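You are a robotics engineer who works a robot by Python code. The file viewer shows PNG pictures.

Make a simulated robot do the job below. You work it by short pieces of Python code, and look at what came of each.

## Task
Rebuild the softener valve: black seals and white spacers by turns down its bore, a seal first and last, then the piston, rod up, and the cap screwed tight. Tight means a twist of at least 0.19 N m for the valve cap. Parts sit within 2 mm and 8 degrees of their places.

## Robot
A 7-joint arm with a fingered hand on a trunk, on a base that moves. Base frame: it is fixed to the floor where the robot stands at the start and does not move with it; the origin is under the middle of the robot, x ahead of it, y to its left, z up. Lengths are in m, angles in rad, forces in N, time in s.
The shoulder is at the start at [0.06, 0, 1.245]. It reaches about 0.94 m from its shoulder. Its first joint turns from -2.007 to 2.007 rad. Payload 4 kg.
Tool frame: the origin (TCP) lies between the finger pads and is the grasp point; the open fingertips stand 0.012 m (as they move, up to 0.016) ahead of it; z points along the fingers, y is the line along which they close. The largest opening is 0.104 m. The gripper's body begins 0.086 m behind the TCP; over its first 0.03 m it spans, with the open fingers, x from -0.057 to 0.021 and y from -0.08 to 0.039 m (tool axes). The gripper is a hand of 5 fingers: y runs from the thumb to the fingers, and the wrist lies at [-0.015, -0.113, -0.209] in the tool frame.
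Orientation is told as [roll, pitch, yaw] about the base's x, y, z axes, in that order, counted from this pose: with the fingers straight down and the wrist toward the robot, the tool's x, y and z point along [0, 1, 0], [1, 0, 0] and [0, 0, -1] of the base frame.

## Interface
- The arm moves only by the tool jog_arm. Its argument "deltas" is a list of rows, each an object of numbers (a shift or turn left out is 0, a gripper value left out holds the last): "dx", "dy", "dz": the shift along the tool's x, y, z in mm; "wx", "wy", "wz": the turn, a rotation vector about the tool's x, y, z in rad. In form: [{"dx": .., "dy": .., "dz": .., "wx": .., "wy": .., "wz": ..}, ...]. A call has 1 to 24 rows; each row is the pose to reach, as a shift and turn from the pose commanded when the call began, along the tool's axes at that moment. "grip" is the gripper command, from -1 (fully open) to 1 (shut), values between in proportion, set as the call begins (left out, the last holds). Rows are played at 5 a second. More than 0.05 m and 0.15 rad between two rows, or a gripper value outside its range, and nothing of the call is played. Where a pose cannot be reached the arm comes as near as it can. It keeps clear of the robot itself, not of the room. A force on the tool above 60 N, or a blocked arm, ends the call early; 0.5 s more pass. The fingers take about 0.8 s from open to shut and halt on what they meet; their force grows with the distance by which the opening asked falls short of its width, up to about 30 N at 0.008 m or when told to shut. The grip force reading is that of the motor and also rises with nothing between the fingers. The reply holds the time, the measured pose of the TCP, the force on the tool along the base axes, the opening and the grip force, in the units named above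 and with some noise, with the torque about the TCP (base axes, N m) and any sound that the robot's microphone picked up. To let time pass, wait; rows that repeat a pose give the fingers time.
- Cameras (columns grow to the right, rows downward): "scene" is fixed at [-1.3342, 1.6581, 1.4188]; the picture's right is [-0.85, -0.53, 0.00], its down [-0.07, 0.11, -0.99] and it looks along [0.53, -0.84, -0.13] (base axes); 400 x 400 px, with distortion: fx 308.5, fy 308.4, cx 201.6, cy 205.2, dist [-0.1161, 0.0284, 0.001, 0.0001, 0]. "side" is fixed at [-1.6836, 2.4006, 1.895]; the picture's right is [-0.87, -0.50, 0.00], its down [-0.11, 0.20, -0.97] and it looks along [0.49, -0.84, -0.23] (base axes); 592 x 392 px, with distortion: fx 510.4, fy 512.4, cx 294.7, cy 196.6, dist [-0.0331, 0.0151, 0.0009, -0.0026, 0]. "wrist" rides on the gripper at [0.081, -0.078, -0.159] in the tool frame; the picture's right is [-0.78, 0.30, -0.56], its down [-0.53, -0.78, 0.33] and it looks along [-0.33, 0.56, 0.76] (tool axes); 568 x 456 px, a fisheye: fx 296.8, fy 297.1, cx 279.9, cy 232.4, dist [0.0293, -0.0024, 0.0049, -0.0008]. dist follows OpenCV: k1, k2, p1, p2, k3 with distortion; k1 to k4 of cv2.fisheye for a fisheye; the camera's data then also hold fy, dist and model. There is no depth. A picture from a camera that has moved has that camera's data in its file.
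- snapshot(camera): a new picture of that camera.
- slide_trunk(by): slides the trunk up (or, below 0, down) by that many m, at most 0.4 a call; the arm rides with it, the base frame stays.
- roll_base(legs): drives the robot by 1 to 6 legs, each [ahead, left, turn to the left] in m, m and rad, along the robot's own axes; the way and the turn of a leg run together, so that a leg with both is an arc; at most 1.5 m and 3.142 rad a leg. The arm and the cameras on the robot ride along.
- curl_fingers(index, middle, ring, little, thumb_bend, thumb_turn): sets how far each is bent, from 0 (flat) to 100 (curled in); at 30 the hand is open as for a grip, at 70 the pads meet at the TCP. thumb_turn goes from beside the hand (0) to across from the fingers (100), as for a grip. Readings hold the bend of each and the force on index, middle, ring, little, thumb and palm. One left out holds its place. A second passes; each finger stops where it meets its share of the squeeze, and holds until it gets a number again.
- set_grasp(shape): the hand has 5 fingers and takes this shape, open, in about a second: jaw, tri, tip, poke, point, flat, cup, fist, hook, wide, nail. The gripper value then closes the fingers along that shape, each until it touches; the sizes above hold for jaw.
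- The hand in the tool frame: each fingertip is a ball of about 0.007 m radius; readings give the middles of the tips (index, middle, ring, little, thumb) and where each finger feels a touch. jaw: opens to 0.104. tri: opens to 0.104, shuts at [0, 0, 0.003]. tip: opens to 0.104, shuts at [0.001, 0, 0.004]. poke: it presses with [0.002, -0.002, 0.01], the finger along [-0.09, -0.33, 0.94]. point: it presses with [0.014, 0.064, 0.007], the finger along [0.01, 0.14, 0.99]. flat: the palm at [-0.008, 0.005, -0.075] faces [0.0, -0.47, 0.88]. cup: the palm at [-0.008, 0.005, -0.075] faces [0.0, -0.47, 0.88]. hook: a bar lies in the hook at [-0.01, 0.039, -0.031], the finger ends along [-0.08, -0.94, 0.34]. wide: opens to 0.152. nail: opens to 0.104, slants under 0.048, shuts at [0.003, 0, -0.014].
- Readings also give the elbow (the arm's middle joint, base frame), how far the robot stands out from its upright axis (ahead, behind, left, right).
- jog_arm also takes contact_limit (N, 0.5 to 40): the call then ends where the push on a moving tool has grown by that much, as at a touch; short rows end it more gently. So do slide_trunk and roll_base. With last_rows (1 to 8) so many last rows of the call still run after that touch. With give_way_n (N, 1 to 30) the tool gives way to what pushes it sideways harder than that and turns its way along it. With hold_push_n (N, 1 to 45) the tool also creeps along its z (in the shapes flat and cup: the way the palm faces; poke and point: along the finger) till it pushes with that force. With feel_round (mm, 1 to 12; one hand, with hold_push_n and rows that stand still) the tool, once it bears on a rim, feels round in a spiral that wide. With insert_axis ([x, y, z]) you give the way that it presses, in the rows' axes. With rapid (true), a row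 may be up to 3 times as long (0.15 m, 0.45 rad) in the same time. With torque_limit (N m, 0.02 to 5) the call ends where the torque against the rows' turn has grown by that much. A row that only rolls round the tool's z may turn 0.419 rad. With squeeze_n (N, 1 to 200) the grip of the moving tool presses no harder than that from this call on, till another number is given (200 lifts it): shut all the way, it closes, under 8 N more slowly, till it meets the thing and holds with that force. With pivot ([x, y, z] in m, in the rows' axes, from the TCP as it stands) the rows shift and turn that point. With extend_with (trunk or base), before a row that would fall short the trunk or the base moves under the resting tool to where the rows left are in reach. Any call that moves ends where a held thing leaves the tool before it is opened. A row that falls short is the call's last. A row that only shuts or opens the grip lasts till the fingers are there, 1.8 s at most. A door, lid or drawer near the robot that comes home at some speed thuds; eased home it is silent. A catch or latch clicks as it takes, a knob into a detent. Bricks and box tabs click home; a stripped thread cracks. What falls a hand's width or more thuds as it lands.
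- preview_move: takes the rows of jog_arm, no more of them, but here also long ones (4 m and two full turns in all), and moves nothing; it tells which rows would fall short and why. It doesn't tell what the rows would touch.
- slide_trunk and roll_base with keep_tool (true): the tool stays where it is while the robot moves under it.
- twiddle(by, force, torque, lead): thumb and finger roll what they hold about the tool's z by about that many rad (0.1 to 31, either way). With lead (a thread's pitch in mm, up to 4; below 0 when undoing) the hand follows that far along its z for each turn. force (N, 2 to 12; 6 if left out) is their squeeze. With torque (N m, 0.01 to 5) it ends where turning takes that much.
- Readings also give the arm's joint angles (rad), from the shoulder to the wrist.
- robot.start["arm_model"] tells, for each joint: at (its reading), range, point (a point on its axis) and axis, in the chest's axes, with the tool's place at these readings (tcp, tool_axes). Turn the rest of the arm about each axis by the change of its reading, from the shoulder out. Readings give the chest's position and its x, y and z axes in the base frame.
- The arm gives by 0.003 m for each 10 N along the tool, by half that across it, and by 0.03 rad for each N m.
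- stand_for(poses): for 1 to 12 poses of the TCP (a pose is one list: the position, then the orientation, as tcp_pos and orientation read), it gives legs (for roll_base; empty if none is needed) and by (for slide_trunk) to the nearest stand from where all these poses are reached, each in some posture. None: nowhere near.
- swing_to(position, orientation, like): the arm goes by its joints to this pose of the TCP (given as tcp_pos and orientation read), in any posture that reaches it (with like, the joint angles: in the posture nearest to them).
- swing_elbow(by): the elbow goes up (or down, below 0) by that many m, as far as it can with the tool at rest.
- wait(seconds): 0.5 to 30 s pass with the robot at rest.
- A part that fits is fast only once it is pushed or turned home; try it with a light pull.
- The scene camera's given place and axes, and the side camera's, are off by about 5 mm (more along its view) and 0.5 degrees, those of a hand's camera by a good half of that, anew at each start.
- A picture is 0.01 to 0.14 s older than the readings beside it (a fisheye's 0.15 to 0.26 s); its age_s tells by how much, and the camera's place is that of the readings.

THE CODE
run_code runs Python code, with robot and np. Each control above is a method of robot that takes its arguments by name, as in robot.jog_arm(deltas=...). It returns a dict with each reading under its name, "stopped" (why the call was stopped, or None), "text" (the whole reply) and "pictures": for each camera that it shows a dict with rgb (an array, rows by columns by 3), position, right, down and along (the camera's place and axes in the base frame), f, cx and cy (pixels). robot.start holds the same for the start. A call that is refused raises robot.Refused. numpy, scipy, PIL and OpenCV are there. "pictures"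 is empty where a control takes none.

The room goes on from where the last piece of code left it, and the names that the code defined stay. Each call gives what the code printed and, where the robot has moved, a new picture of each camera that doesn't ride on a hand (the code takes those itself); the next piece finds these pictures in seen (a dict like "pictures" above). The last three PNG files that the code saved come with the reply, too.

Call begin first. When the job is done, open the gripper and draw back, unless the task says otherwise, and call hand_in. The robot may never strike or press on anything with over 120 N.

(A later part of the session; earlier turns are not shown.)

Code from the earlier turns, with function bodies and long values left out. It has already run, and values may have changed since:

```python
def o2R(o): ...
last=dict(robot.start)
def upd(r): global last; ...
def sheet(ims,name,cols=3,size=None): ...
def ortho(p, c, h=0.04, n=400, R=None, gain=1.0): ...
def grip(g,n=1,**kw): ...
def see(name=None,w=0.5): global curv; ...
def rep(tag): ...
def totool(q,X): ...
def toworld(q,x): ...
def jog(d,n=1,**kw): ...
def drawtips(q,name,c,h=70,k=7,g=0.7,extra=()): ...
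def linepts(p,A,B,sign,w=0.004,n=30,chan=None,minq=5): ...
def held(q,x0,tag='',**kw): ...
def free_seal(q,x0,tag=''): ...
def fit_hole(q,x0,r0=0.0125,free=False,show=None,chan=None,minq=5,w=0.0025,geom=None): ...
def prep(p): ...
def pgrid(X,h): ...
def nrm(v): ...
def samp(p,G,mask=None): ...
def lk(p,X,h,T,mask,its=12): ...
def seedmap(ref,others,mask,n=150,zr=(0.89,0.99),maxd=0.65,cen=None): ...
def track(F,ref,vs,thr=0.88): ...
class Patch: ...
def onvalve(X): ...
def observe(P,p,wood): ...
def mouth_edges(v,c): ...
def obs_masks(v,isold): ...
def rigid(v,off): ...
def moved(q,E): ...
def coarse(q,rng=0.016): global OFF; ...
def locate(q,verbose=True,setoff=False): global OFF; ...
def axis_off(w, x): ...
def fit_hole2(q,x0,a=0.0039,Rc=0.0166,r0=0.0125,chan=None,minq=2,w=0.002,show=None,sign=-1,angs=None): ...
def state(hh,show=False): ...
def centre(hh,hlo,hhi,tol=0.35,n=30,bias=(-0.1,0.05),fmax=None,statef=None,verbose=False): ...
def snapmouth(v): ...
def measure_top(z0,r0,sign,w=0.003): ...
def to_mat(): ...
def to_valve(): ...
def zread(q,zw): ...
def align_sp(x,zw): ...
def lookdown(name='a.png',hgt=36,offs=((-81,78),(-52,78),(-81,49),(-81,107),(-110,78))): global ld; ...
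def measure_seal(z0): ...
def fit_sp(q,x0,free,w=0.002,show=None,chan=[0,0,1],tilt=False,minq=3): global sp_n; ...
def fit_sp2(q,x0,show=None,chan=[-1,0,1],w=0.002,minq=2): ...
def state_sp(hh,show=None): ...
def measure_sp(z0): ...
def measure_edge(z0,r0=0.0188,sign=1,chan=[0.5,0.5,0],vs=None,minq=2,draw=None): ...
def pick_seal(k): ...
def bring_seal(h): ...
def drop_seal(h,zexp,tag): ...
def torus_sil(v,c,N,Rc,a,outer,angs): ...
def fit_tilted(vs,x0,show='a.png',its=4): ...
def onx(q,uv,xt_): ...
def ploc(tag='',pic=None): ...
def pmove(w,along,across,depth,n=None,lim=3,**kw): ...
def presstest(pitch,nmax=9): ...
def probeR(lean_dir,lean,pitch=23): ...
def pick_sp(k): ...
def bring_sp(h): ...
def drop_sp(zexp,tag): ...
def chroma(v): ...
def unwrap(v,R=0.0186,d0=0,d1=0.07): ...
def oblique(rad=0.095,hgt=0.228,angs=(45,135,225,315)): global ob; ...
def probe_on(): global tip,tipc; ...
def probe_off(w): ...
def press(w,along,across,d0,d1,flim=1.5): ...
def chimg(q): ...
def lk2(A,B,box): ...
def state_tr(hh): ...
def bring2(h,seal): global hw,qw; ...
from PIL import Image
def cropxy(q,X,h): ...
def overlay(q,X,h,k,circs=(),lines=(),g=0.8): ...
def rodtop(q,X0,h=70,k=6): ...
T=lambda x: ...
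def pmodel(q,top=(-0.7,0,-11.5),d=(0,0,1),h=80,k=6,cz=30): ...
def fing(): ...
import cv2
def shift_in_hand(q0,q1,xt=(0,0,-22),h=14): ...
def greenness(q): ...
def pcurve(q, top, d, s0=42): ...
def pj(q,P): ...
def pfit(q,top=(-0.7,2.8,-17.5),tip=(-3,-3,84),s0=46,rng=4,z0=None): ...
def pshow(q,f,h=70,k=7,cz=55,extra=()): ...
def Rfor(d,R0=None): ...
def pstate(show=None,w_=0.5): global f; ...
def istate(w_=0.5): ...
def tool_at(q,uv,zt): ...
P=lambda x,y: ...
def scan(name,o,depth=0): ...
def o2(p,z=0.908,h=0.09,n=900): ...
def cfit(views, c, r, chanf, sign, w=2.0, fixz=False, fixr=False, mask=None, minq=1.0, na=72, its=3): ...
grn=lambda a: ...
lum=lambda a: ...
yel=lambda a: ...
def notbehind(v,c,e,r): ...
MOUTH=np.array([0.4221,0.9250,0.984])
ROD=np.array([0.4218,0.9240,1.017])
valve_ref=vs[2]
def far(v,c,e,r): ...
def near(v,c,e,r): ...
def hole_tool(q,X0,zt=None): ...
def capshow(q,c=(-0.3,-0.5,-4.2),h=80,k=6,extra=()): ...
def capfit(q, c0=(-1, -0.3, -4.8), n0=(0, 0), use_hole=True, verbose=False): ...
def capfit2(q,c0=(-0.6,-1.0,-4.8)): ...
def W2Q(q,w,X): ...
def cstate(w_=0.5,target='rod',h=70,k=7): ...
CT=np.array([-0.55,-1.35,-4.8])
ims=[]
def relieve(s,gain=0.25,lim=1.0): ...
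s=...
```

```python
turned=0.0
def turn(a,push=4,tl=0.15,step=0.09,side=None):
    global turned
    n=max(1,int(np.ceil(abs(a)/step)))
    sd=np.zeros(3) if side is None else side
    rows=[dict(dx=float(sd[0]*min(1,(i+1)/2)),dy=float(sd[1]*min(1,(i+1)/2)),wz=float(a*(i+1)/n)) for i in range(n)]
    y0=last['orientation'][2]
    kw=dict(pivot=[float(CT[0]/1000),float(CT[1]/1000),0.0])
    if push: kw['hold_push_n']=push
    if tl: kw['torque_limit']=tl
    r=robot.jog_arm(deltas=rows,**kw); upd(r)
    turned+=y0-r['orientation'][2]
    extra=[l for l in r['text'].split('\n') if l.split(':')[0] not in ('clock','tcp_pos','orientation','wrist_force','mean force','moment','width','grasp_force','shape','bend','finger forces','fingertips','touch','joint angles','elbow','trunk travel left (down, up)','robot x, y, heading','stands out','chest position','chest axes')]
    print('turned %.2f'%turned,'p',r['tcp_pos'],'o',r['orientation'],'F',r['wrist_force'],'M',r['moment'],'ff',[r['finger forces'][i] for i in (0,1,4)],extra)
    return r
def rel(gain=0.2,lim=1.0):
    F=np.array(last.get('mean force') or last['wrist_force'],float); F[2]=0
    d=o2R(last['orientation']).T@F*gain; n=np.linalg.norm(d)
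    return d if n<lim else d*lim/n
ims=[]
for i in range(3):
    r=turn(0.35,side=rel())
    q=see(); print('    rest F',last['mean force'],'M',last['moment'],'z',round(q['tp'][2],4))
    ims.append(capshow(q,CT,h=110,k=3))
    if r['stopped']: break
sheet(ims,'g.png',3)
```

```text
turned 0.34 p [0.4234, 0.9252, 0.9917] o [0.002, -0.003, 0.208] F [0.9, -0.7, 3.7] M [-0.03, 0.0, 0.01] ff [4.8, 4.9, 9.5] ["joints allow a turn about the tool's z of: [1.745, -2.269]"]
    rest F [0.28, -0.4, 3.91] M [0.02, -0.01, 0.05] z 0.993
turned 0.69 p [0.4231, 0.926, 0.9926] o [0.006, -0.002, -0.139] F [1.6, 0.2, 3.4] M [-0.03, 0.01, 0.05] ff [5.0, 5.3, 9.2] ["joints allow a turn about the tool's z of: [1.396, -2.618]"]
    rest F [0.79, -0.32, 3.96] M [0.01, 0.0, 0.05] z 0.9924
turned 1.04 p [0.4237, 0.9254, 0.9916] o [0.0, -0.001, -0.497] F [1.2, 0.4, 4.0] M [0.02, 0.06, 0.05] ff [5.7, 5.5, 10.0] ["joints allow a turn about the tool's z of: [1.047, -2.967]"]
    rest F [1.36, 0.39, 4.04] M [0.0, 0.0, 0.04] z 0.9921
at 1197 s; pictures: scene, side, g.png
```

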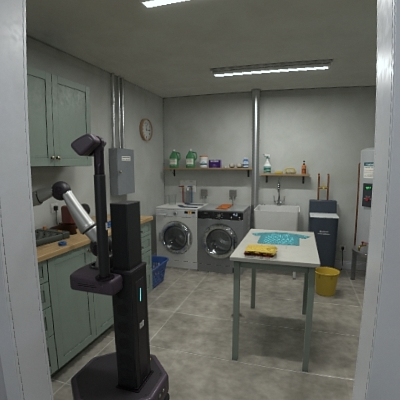

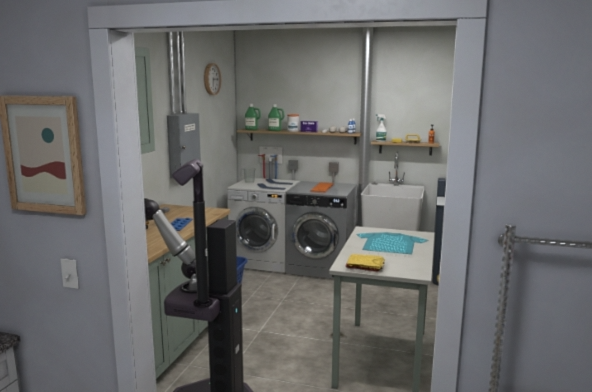

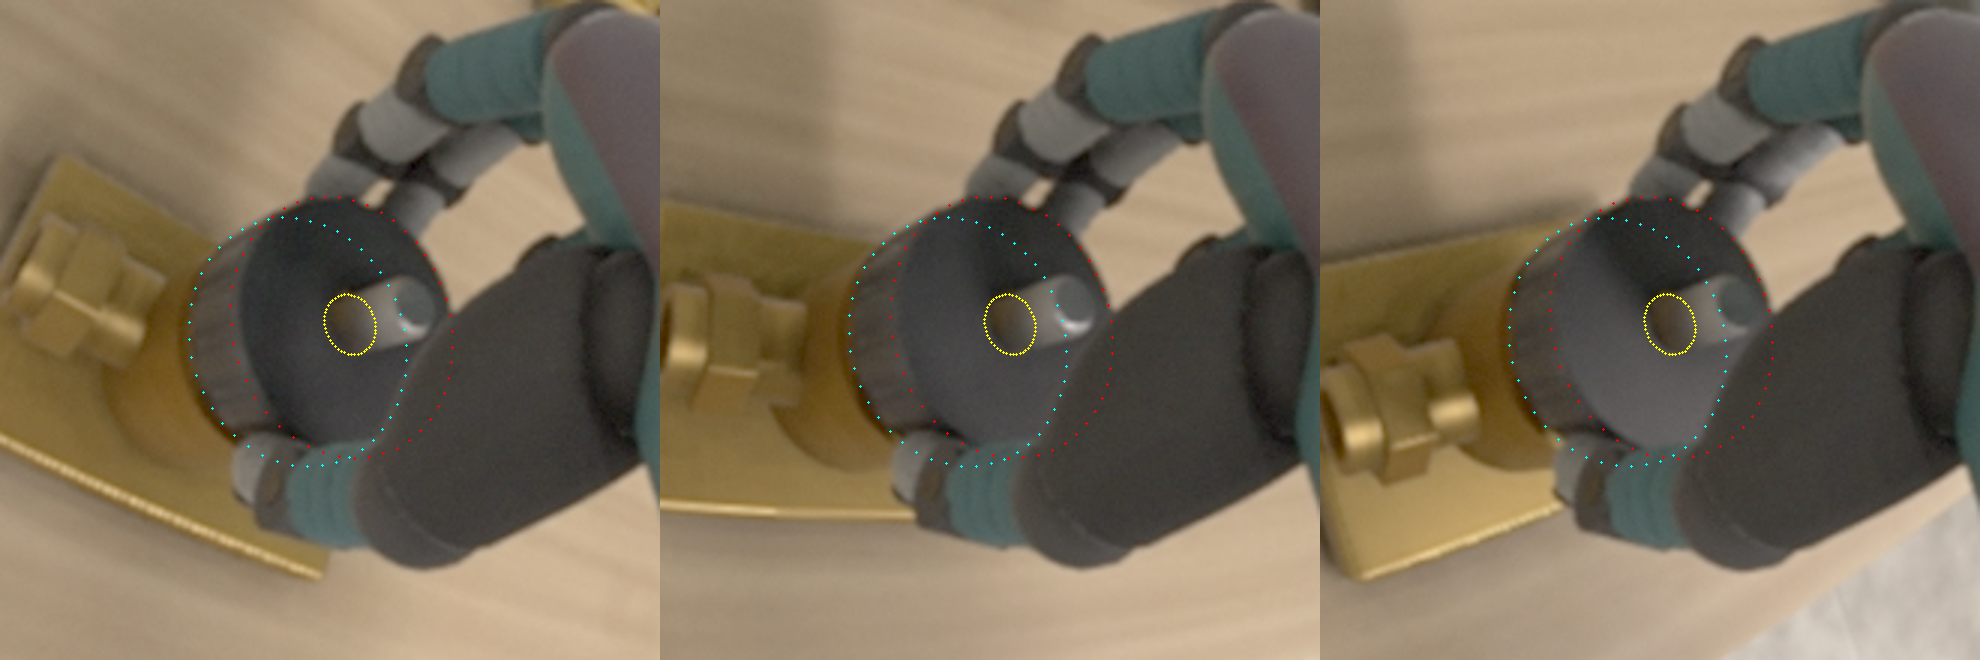

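```python
def spin(a,step=0.15):
    n=max(1,int(np.ceil(abs(a)/step)))
    r=robot.jog_arm(deltas=[dict(wz=float(a*(i+1)/n)) for i in range(n)],pivot=[float(CT[0]/1000),float(CT[1]/1000),0.0]); upd(r)
    if r['stopped']: print(r['stopped'])
    return r
jog([0,0,-1.0],n=2)
q=see(); print(last['mean force'])
grip(-0.45,5)
q=see(); print(fing())
spin(-(0.55-last['orientation'][2]))
q=see(); w=locate(q); print(last['joint angles'])
om,hm=axis_off(w,np.array([0,0,0.])); print(om,hm)
def capworld(q,w,htop,h=80,k=6):
    M=MOUTH
    return overlay(q,W2Q(q,w,M),h,k,[(W2Q(q,w,M+[0,0,htop/1000]),0.0283,'red'),(W2Q(q,w,M+[0,0,htop/1000]),0.007,'yellow'),(W2Q(q,w,M+[0,0,(htop-18.5)/1000]),0.029,'cyan'),(W2Q(q,w,[M[0],M[1],ROD[2]]),0.0048,'lime')],g=0.55)
capworld(q,w,12.5).save('g.png')
def capmeasure(w,h0=12.5):
    # height & tilt of the cap on the axis from its outline (centre fixed on the bore axis)
    c=totool(w,MOUTH+[0,0,h0/1000])*1000
    x=capfit(w,c,use_hole=False)
    X=toworld(w,x[:3]/1000); return (X-MOUTH)*1000,x[3:]
print(capmeasure(w))
```

```text
[1.36, 0.47, 2.7]
mean force: [0.1, -0.05, 0.13] | width: 0.0762 | grasp_force: 0.1 | bend: [41.0, 41.0, 95.0, 96.0, 40.0, 99.0] | finger forces: [0.1, 0.0, 0.0, 0.0, 0.0, 0.0] | fingertips: [[0.0092, 0.0452, 0.0042], [-0.0085, 0.0451, 0.0042], [-0.0249, -0.0066, -0.055], [-0.0368, -0.009, -0.0616], [0.0003, -0.0462, 0.0025]]
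   loc n 61 res 0.57 E [-0.1 -1.1 -0.2  3.   1.4  1.9] mouth(tool) [ 0.39 -0.71  6.74] tilt [ 2.2 -2. ]
[0.22, 0.52, 0.688, 1.485, -0.555, 0.63, 0.349]
[ 0.4075 -0.6936 -0.0005] 6.740462015317195
(array([-2.0401, -0.05  , 12.5047]), array([-0.066 , -0.1116]))
at 1203 s; pictures: scene, side, g.png
```

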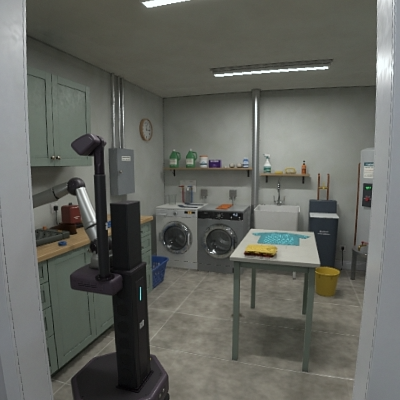

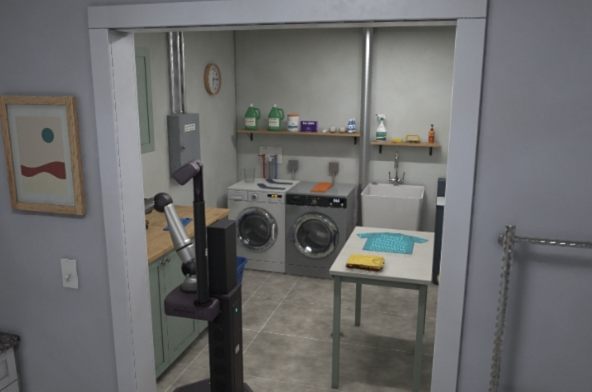

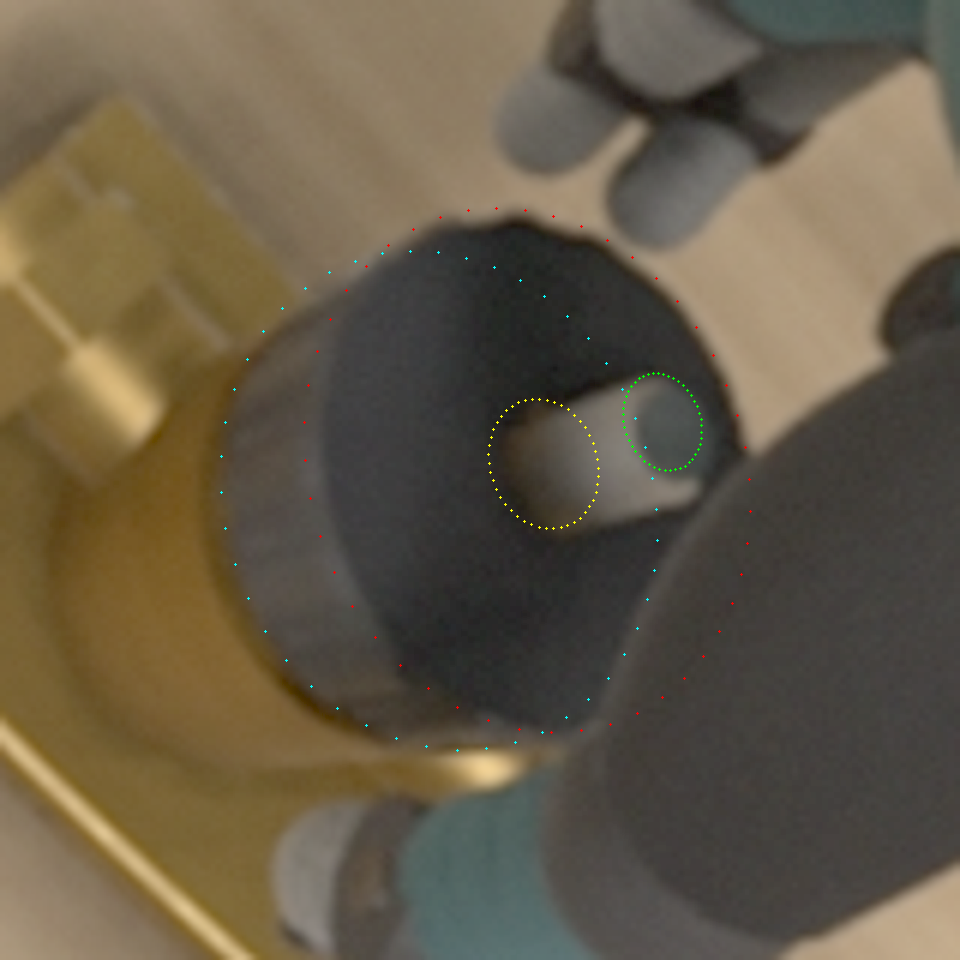

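```python
def regrip(sq=15):
    grip(-0.17,3,squeeze_n=sq)
    grip(1.0,5,squeeze_n=sq)
    q=see(); print('gripped: F',last['mean force'],'M',last['moment'],'ff',last['finger forces'],'touch',last.get('touch'))
    return q
spin(-(1.35-last['orientation'][2]))
q=see(); print(last['tcp_pos'],last['orientation'],last['joint angles'],last['elbow'])
ims=[capshow(q,CT,h=110,k=3)]
q=regrip(15); ims.append(capshow(q,CT,h=110,k=3))
for i in range(4):
    r=turn(0.45,side=rel())
    q=see(); print('    rest F',last['mean force'],'M',last['moment'],'z',round(q['tp'][2],4))
    ims.append(capshow(q,CT,h=110,k=3))
    if r['stopped']: break
sheet(ims,'g.png',3)
```

```text
[0.422, 0.9263, 0.9914] [0.003, -0.004, 1.345] [0.494, 0.855, 1.154, 1.269, -0.384, 0.925, -0.658] [0.1742, 0.5521, 1.234]
gripped: F [0.01, 0.83, -0.11] M [-0.01, -0.01, 0.01] ff [7.2, 7.7, 0.0, 0.1, 14.3, 0.0] touch [[0.0078, 0.0249, 0.0045], [-0.0078, 0.0259, 0.004], None, None, [0.0002, -0.0307, 0.0033]]
turned 1.48 p [0.4222, 0.9279, 0.9899] o [0.0, -0.003, 0.907] F [1.2, 2.9, 2.7] M [0.01, 0.0, 0.06] ff [8.2, 9.2, 14.3] ["joints allow a turn about the tool's z of: [2.443, -1.571]"]
    rest F [0.85, 2.99, 2.83] M [0.02, -0.01, 0.03] z 0.9904
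turned 1.93 p [0.4234, 0.9274, 0.9892] o [0.001, -0.005, 0.452] F [1.0, 0.2, 4.0] M [-0.01, -0.03, 0.02] ff [7.6, 8.5, 14.9] ["joints allow a turn about the tool's z of: [1.92, -2.094]"]
    rest F [0.87, 0.01, 4.49] M [0.01, -0.01, 0.05] z 0.9897
turned 2.38 p [0.4265, 0.9257, 0.9903] o [0.005, -0.006, 0.0] F [3.0, 0.5, 4.2] M [-0.02, -0.01, 0.03] ff [8.9, 9.1, 14.4] ["joints allow a turn about the tool's z of: [1.571, -2.443]"]
    rest F [3.31, 0.59, 3.56] M [0.01, -0.03, 0.06] z 0.9898
turned 2.83 p [0.4265, 0.9267, 0.9894] o [0.007, -0.01, -0.449] F [2.3, -1.3, 2.8] M [-0.03, -0.01, 0.04] ff [8.5, 7.5, 13.8] ["joints allow a turn about the tool's z of: [1.047, -2.967]"]
    rest F [1.87, -1.43, 3.56] M [0.0, 0.04, 0.06] z 0.9902
at 1218 s; pictures: scene, side, g.png
```

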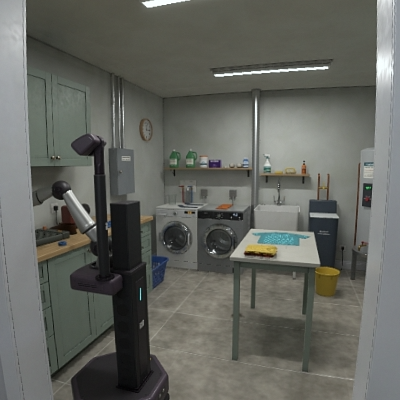

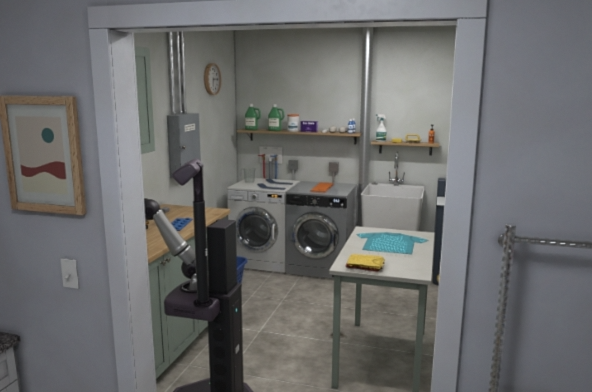

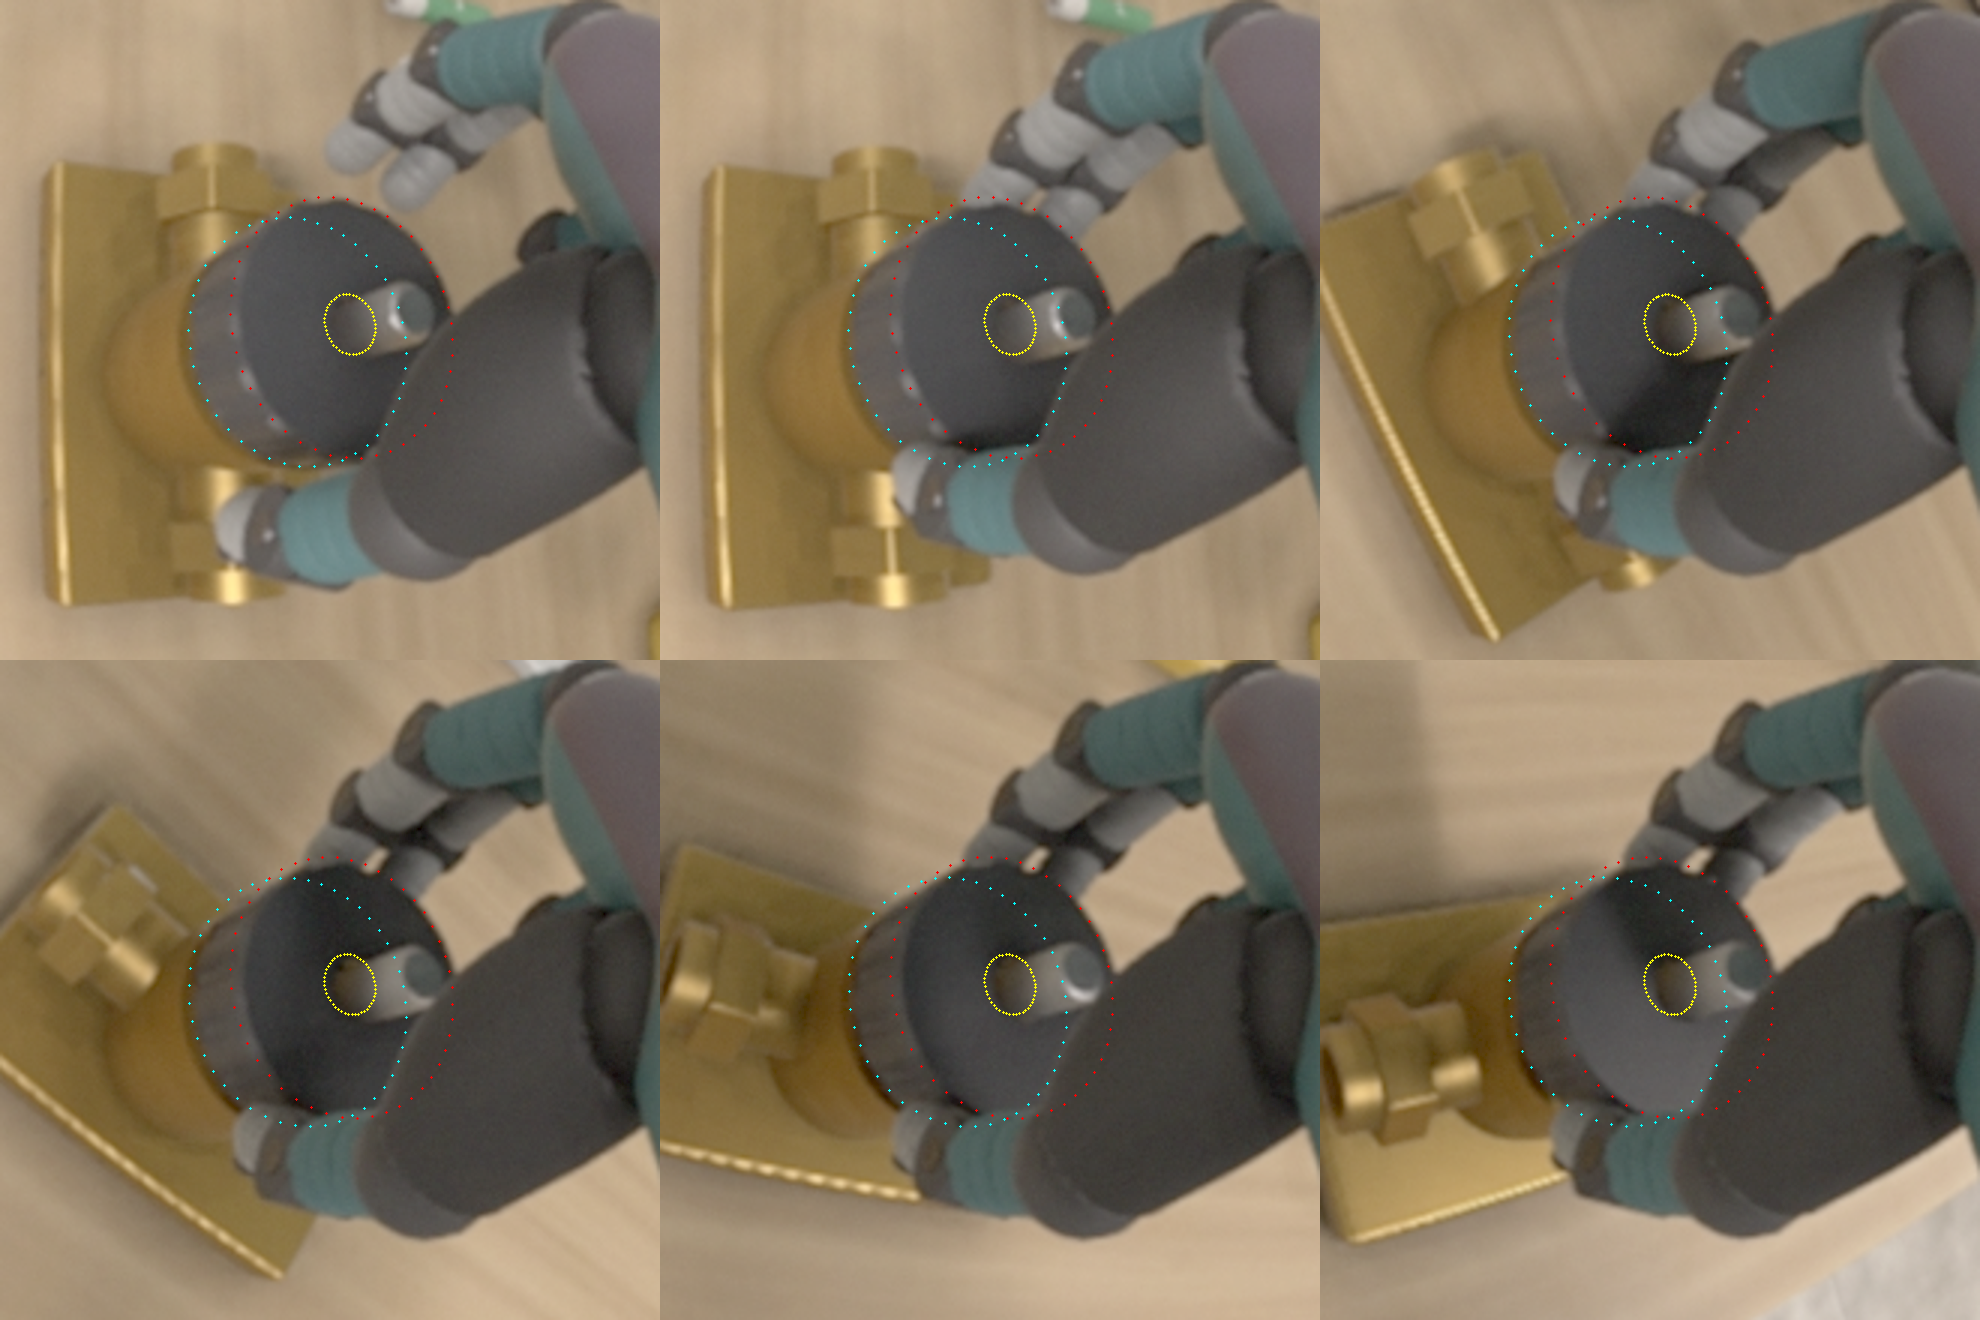

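```python
up=0
for i in range(6):
    jog(list(rel(0.15)+[0,0,-0.8]),n=2); up+=0.8
    q=see(); print(up,last['mean force'],round(q['tp'][2],4))
    if last['mean force'][2]<-2: break
```

```text
0.8 [1.89, -1.27, 3.98] 0.9902
1.6 [0.11, -1.16, 2.48] 0.9901
2.4000000000000004 [0.74, -0.38, 2.87] 0.9903
3.2 [2.44, -0.08, 2.15] 0.9904
4.0 [0.81, -0.66, 0.74] 0.9903
4.8 [-0.31, -2.14, 0.09] 0.9907
at 1225 s; pictures: scene, side
```

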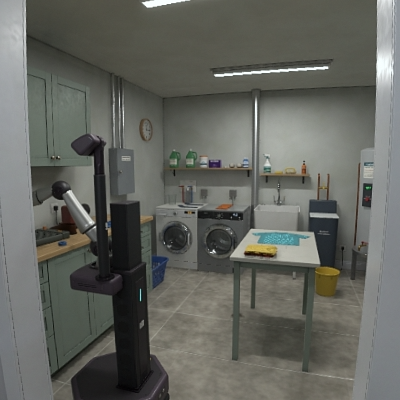

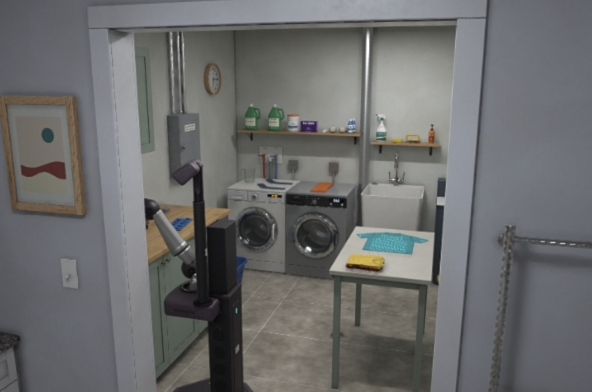

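```python
for i in range(5):
    jog(list(rel(0.15)+[0,0,-0.8]),n=2); up+=0.8
    q=see(); print(up,last['mean force'],round(q['tp'][2],4))
    if last['mean force'][2]<-2.2 or q['tp'][2]>0.9935: break
capshow(q,CT,h=90,k=5).save('g.png')
```

```text
5.6 [-1.02, -1.87, -0.26] 0.9907
6.3999999999999995 [1.85, -1.01, 0.6] 0.9908
7.199999999999999 [1.59, -0.31, -2.16] 0.9902
7.999999999999999 [1.43, 1.42, -4.42] 0.9907
at 1229 s; pictures: scene, side, g.png
```

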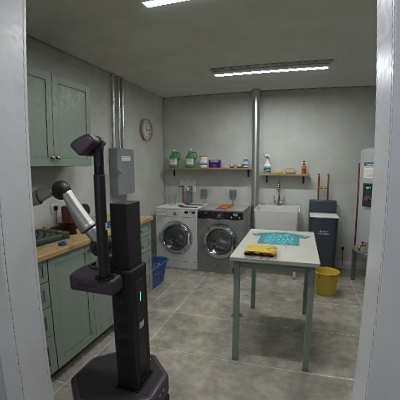

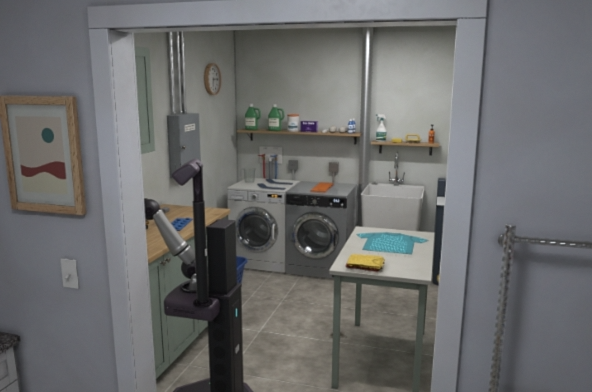

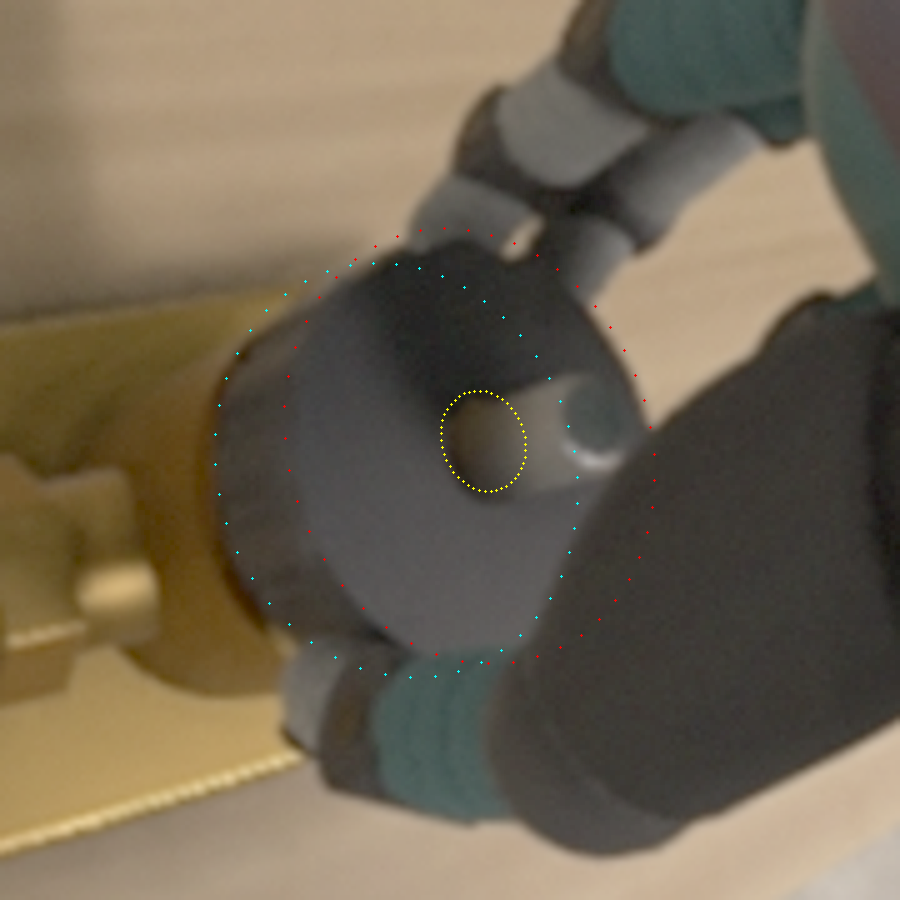

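```python
jog([0,0,2.0],n=2)
grip(-0.45,5)
spin(-(0.55-last['orientation'][2]))
def valve_shift(w,show=None):
    # rigid shift/turn of the valve's plate and ports against valve_ref, on the plate plane
    cz=np.array([MOUTH0[0],MOUTH0[1],0.908]); n=360; h=0.09
    A=np.asarray(ortho(VREF,cz,h,n)).astype(np.float32); B=np.asarray(ortho(w,cz,h,n)).astype(np.float32)
    f=lambda a:cv2.GaussianBlur((a[...,1]-a[...,2])/(a.mean(2)+10),(0,0),1.0)
    a,b=f(A),f(B)
    mask=np.zeros((n,n),np.uint8); mask[215:330,20:340]=255; mask[110:215,20:110]=255
    M=np.eye(2,3,dtype=np.float32)
    cc,M=cv2.findTransformECC(a,b,M,cv2.MOTION_EUCLIDEAN,(3,200,1e-6),mask,1)
    c=np.array([n/2,n/2,1.]); d=(M@c-c[:2])*2*h/n*1000
    ang=np.degrees(np.arctan2(M[1,0],M[0,0]))
    if show:
        C=np.stack([A.mean(2)/A.mean(),B.mean(2)/B.mean(),B.mean(2)/B.mean()],2)*110
        sheet([Image.fromarray(np.clip(x,0,255).astype(np.uint8)) for x in (A/A.mean()*130,B/B.mean()*130,(C-30)*1.6)],show,3,size=(600,600))
    return np.array([-d[1],-d[0]]),ang,cc   # world x,y mm; clockwise degrees
MOUTH0=MOUTH.copy(); VREF=valve_ref
q=see(); w=locate(q)
print(valve_shift(w,'g2.png'))
print(axis_off(w,np.zeros(3)))
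capworld(q,w,11).save('g.png')
```

```text
loc n 61 res 0.42 E [ 0.7  0.8 -1.5  1.5  0.1  1.4] mouth(tool) [ 1.35 -2.94  9.44] tilt [-0.9 -3.2]
(array([ 0.2505, -0.0852]), np.float32(0.21912768), 0.9839870153647369)
(array([ 1.3424, -2.9125, -0.0106]), np.float64(9.446178592372956))
at 1234 s; pictures: scene, side, g2.png, g.png
```

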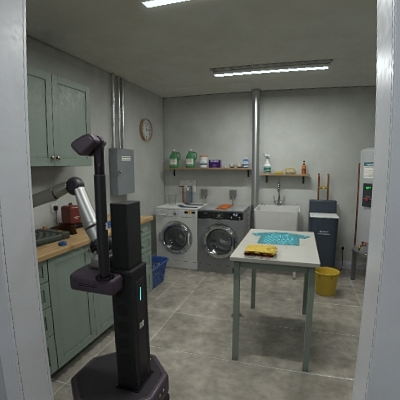

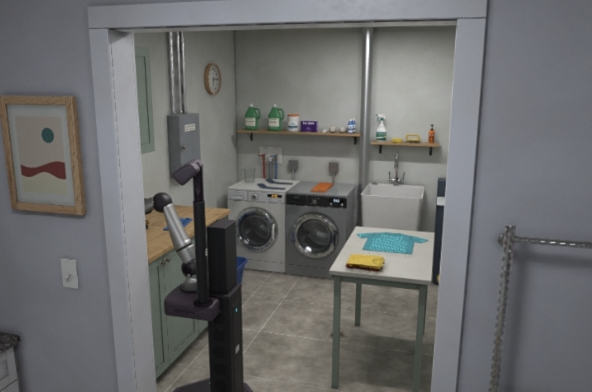

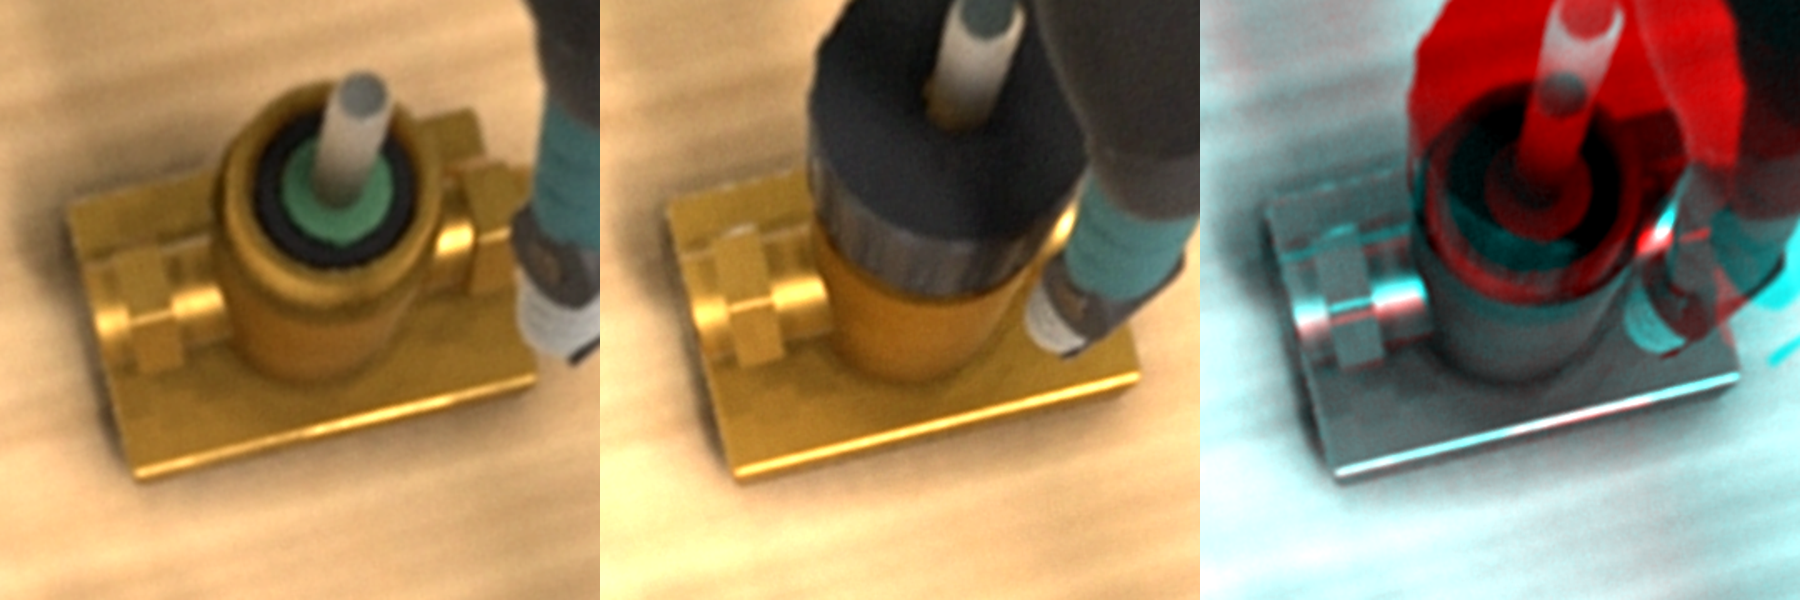

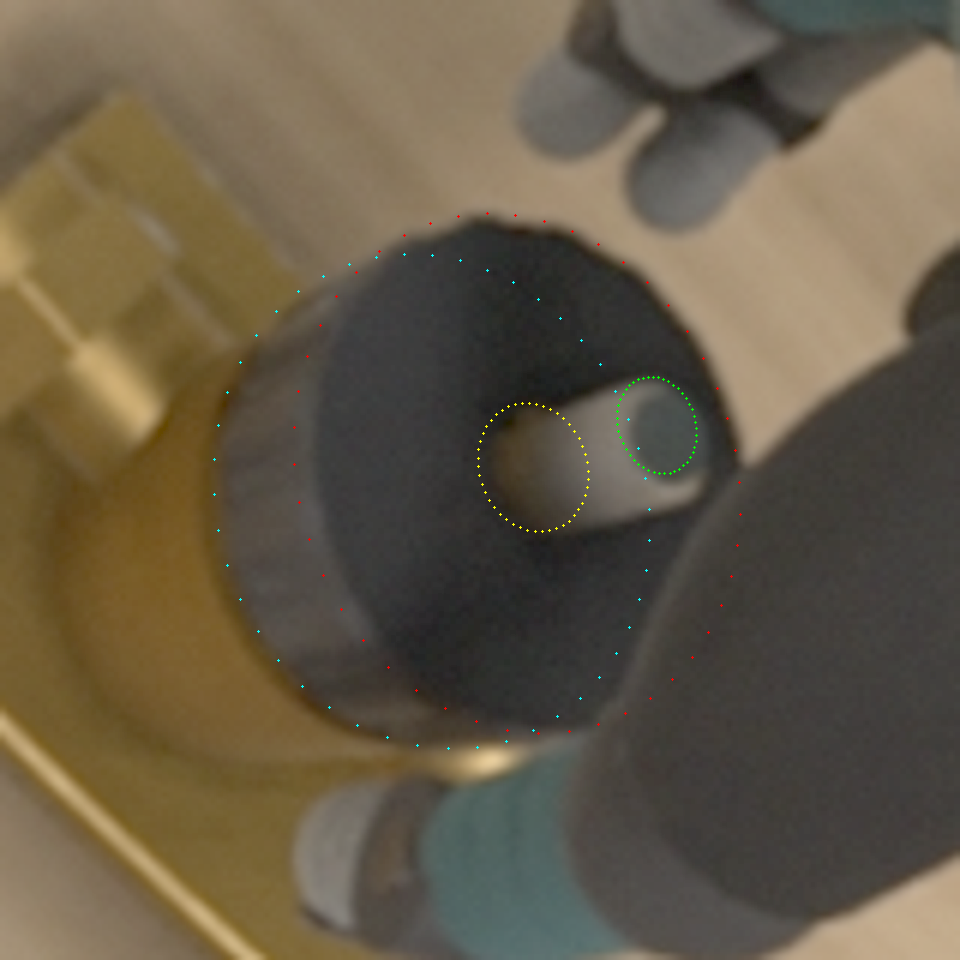

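```python
CT=np.array([-0.7,-1.3,-5.0])
def recentre(htcp):
    for i in range(3):
        q=see(); w=locate(q,verbose=False); om,h=axis_off(w,np.array([0,-0.0008,0]))
        dn=w['tR'].T@np.array([0,0,-1.])
        if np.hypot(*om[:2])<0.7 and abs(h-htcp)<1.0 and np.hypot(*dn[:2])<0.008: break
        rv=np.cross([0,0,1.],dn)
        jog(list(om*0.9+dn*(h-htcp))+list(rv*0.8),n=2)
    print('centred',np.round(om,2),round(h,1),np.round(dn[:2]*1000),'valve',valve_shift(w))
    return q,w
def stroke(sq=15,push=4,tl=0.12,y0=1.35,y1=-0.45,chunk=0.45):
    spin(-(y0-last['orientation'][2]))
    q=regrip(sq); ims=[capshow(q,CT,h=110,k=3)]; st=None
    while last['orientation'][2]>y1+0.1:
        r=turn(min(chunk,last['orientation'][2]-y1),push=push,tl=tl,side=rel(0.15))
        st=r['stopped']
        q=see(); print('    rest F',last['mean force'],'M',last['moment'],'z',round(q['tp'][2],4))
        ims.append(capshow(q,CT,h=110,k=3))
        if st or last['moment'][2]>0.13: st=st or 'torque'; break
    return st,ims
recentre(6.0)
st,ims=stroke()
sheet(ims,'g.png',3); print(st)
```

```text
centred [ 0.06 -0.1  -0.  ] 5.7 [ 2. -1.] valve (array([-0.0915,  0.109 ]), np.float32(0.77883106), 0.9639463408276464)
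gripped: F [0.88, 2.49, -0.08] M [0.05, -0.02, -0.02] ff [8.2, 8.3, 0.0, 0.0, 13.9, 0.0] touch [[0.0086, 0.026, 0.0039], [-0.0072, 0.0271, 0.0043], None, None, [-0.0001, -0.03, 0.0035]]
turned 3.28 p [0.4204, 0.9274, 0.988] o [0.005, -0.007, 0.897] F [0.8, 2.3, 3.9] M [0.01, 0.0, 0.08] ff [8.3, 8.5, 14.3] ["joints allow a turn about the tool's z of: [2.443, -1.571]"]
    rest F [1.07, 1.86, 3.43] M [0.02, 0.04, 0.07] z 0.9881
turned 3.72 p [0.4233, 0.9264, 0.9881] o [-0.002, -0.003, 0.446] F [1.9, -0.4, 4.8] M [0.03, 0.0, 0.04] ff [8.6, 8.2, 14.6] ["joints allow a turn about the tool's z of: [1.92, -2.094]"]
    rest F [2.25, 0.78, 4.32] M [0.01, 0.01, 0.05] z 0.9891
turned 4.17 p [0.4249, 0.925, 0.9887] o [0.006, -0.007, 0.003] F [3.3, -0.2, 4.0] M [0.02, 0.0, 0.06] ff [8.7, 8.2, 14.0] ["joints allow a turn about the tool's z of: [1.571, -2.618]"]
    rest F [2.36, -0.27, 3.85] M [0.01, -0.01, 0.06] z 0.9882
turned 4.62 p [0.4245, 0.9244, 0.9881] o [0.004, -0.003, -0.452] F [0.6, -0.5, 4.1] M [0.01, 0.01, 0.04] ff [7.9, 7.6, 14.4] ["joints allow a turn about the tool's z of: [1.047, -2.967]"]
    rest F [1.17, 0.27, 4.21] M [0.02, 0.02, 0.03] z 0.9891
None
at 1253 s; pictures: scene, side, g.png
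```

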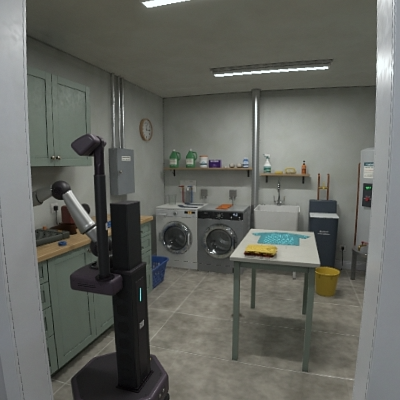

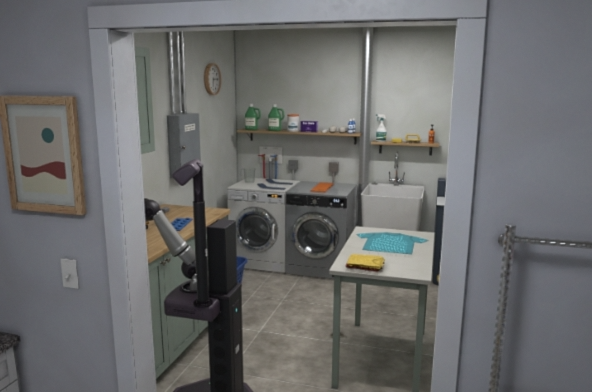

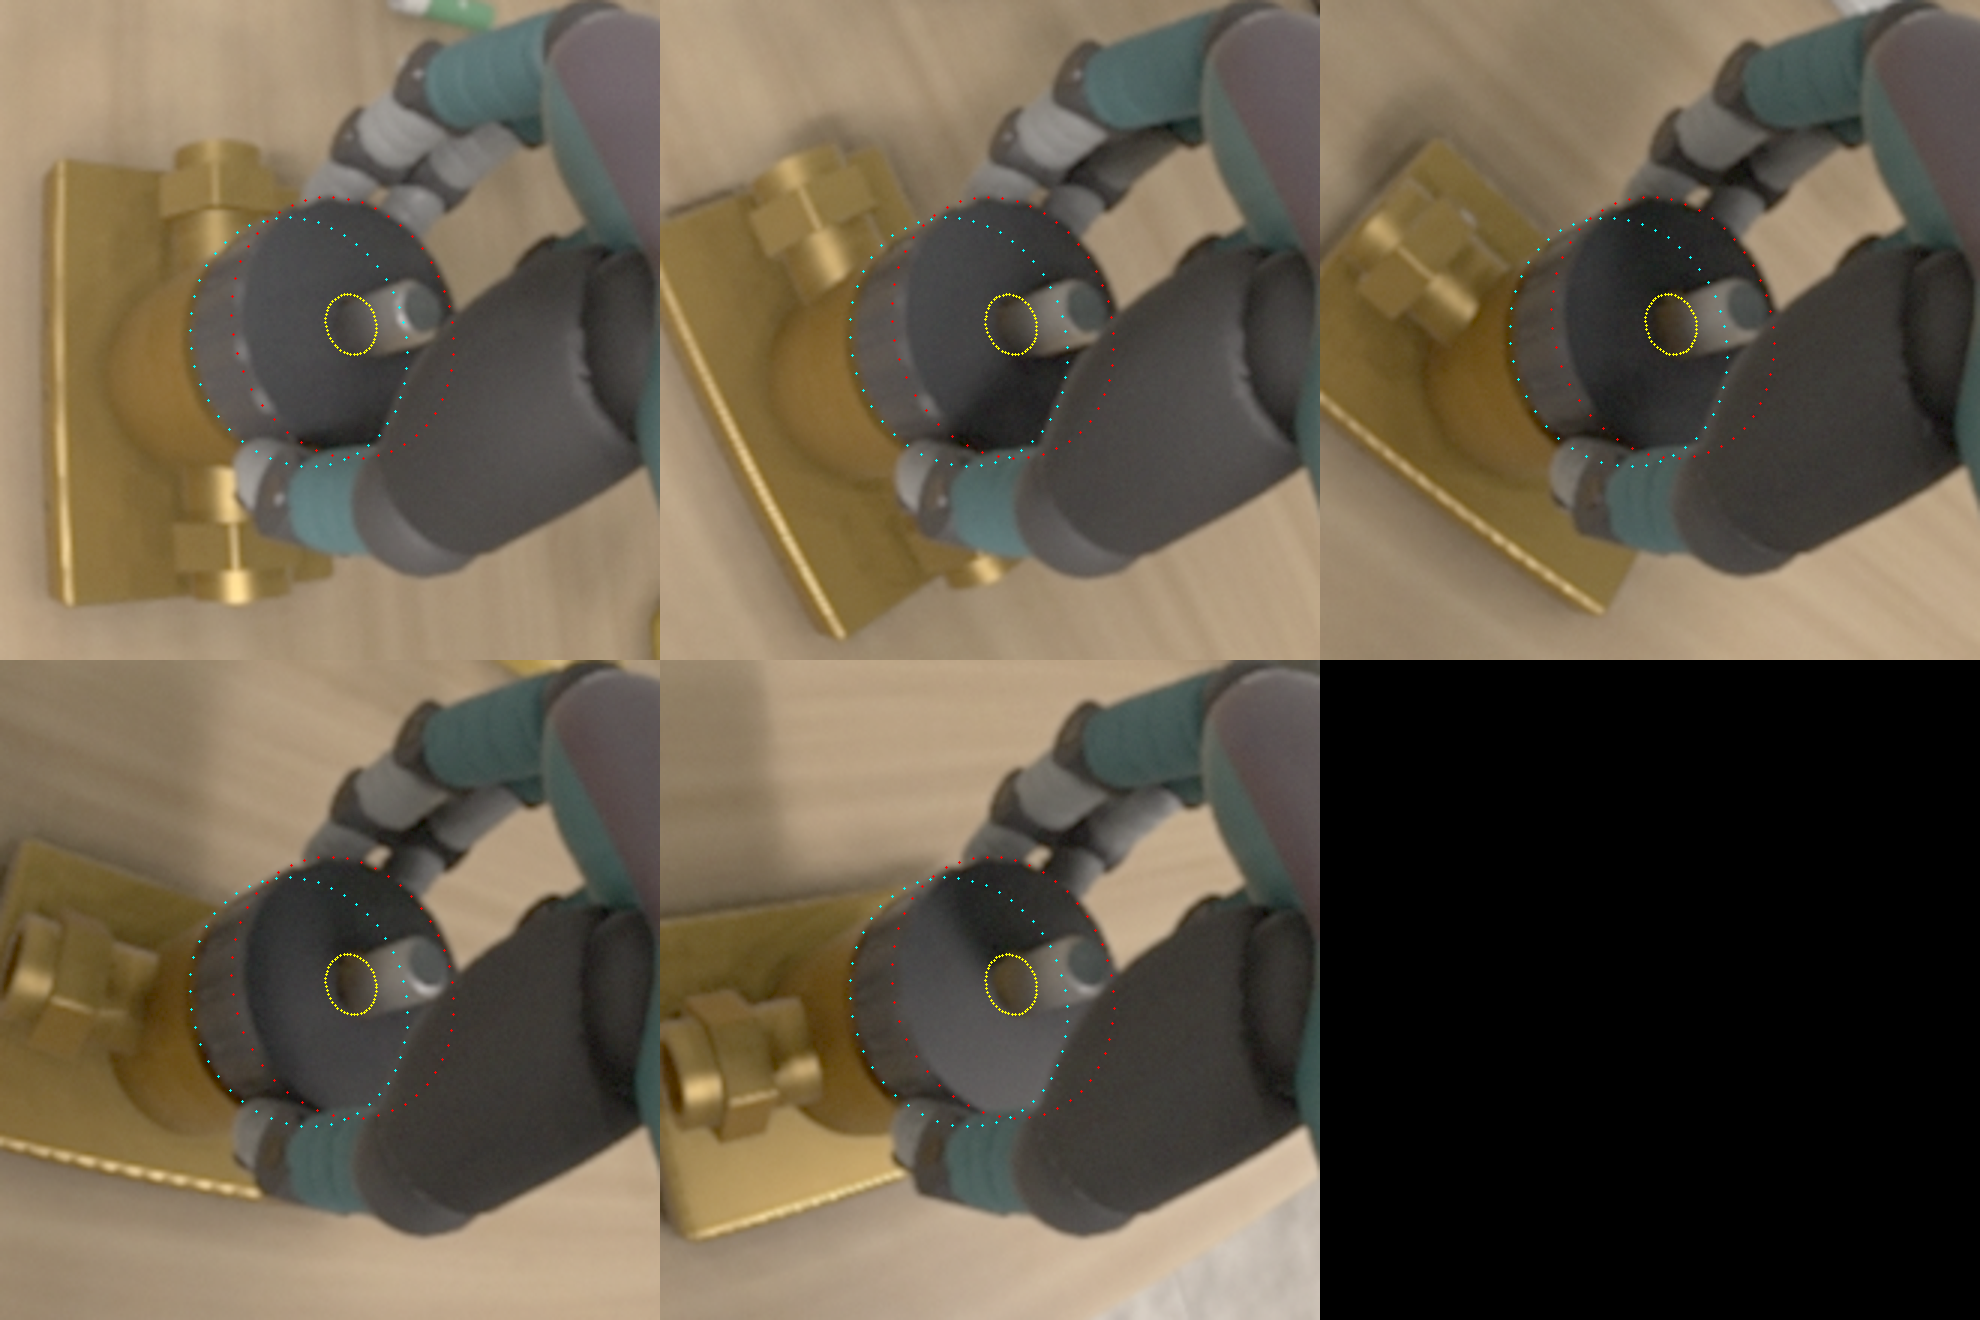

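```python
def letgo():
    jog([0,0,-2.5],n=2)
    grip(-0.45,5)
    spin(-(0.55-last['orientation'][2]))
letgo()
q,w=recentre(5.0)
imA=capworld(q,w,10)
st,ims=stroke()
sheet(ims,'g.png',3); print(st); imA.save('g2.png')
```

```text
centred [ 0.57 -0.11  0.  ] 4.4 [-0.  3.] valve (array([-0.1302,  0.2005]), np.float32(0.79918164), 0.9662364117792079)
gripped: F [0.64, -0.53, 0.12] M [0.02, 0.0, 0.05] ff [7.0, 7.4, 0.0, 0.0, 14.4, 0.1] touch [[0.0071, 0.0279, 0.0038], [-0.0069, 0.0287, 0.0037], None, None, [-0.0001, -0.0287, 0.0032]]
turned 5.07 p [0.4217, 0.9253, 0.9884] o [0.001, 0.001, 0.898] F [-1.9, 0.5, 4.1] M [0.04, -0.05, 0.02] ff [7.5, 7.1, 14.8] ["joints allow a turn about the tool's z of: [2.443, -1.571]"]
    rest F [-1.86, 0.34, 3.95] M [0.0, -0.01, 0.04] z 0.9869
turned 5.52 p [0.4221, 0.9258, 0.9881] o [0.005, -0.003, 0.451] F [0.2, 1.6, 6.0] M [0.01, 0.01, 0.05] ff [7.7, 7.9, 14.6] ["joints allow a turn about the tool's z of: [2.094, -2.094]"]
    rest F [0.12, 0.37, 5.12] M [0.0, 0.02, 0.03] z 0.9869
turned 5.97 p [0.4215, 0.926, 0.9874] o [0.005, 0.002, 0.0] F [0.1, 2.8, 3.1] M [-0.01, -0.05, 0.04] ff [7.9, 7.9, 14.6] ["joints allow a turn about the tool's z of: [1.571, -2.618]"]
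    rest F [0.51, 2.78, 3.09] M [0.05, -0.04, 0.04] z 0.987
turned 6.42 p [0.4222, 0.9255, 0.9862] o [0.003, 0.003, -0.447] F [0.3, 2.3, 3.6] M [0.01, -0.08, 0.05] ff [7.3, 7.2, 15.1] ["joints allow a turn about the tool's z of: [1.047, -2.967]"]
    rest F [-0.11, 2.85, 4.28] M [0.0, -0.08, 0.06] z 0.9872
None
at 1275 s; pictures: scene, side, g.png, g2.png
```

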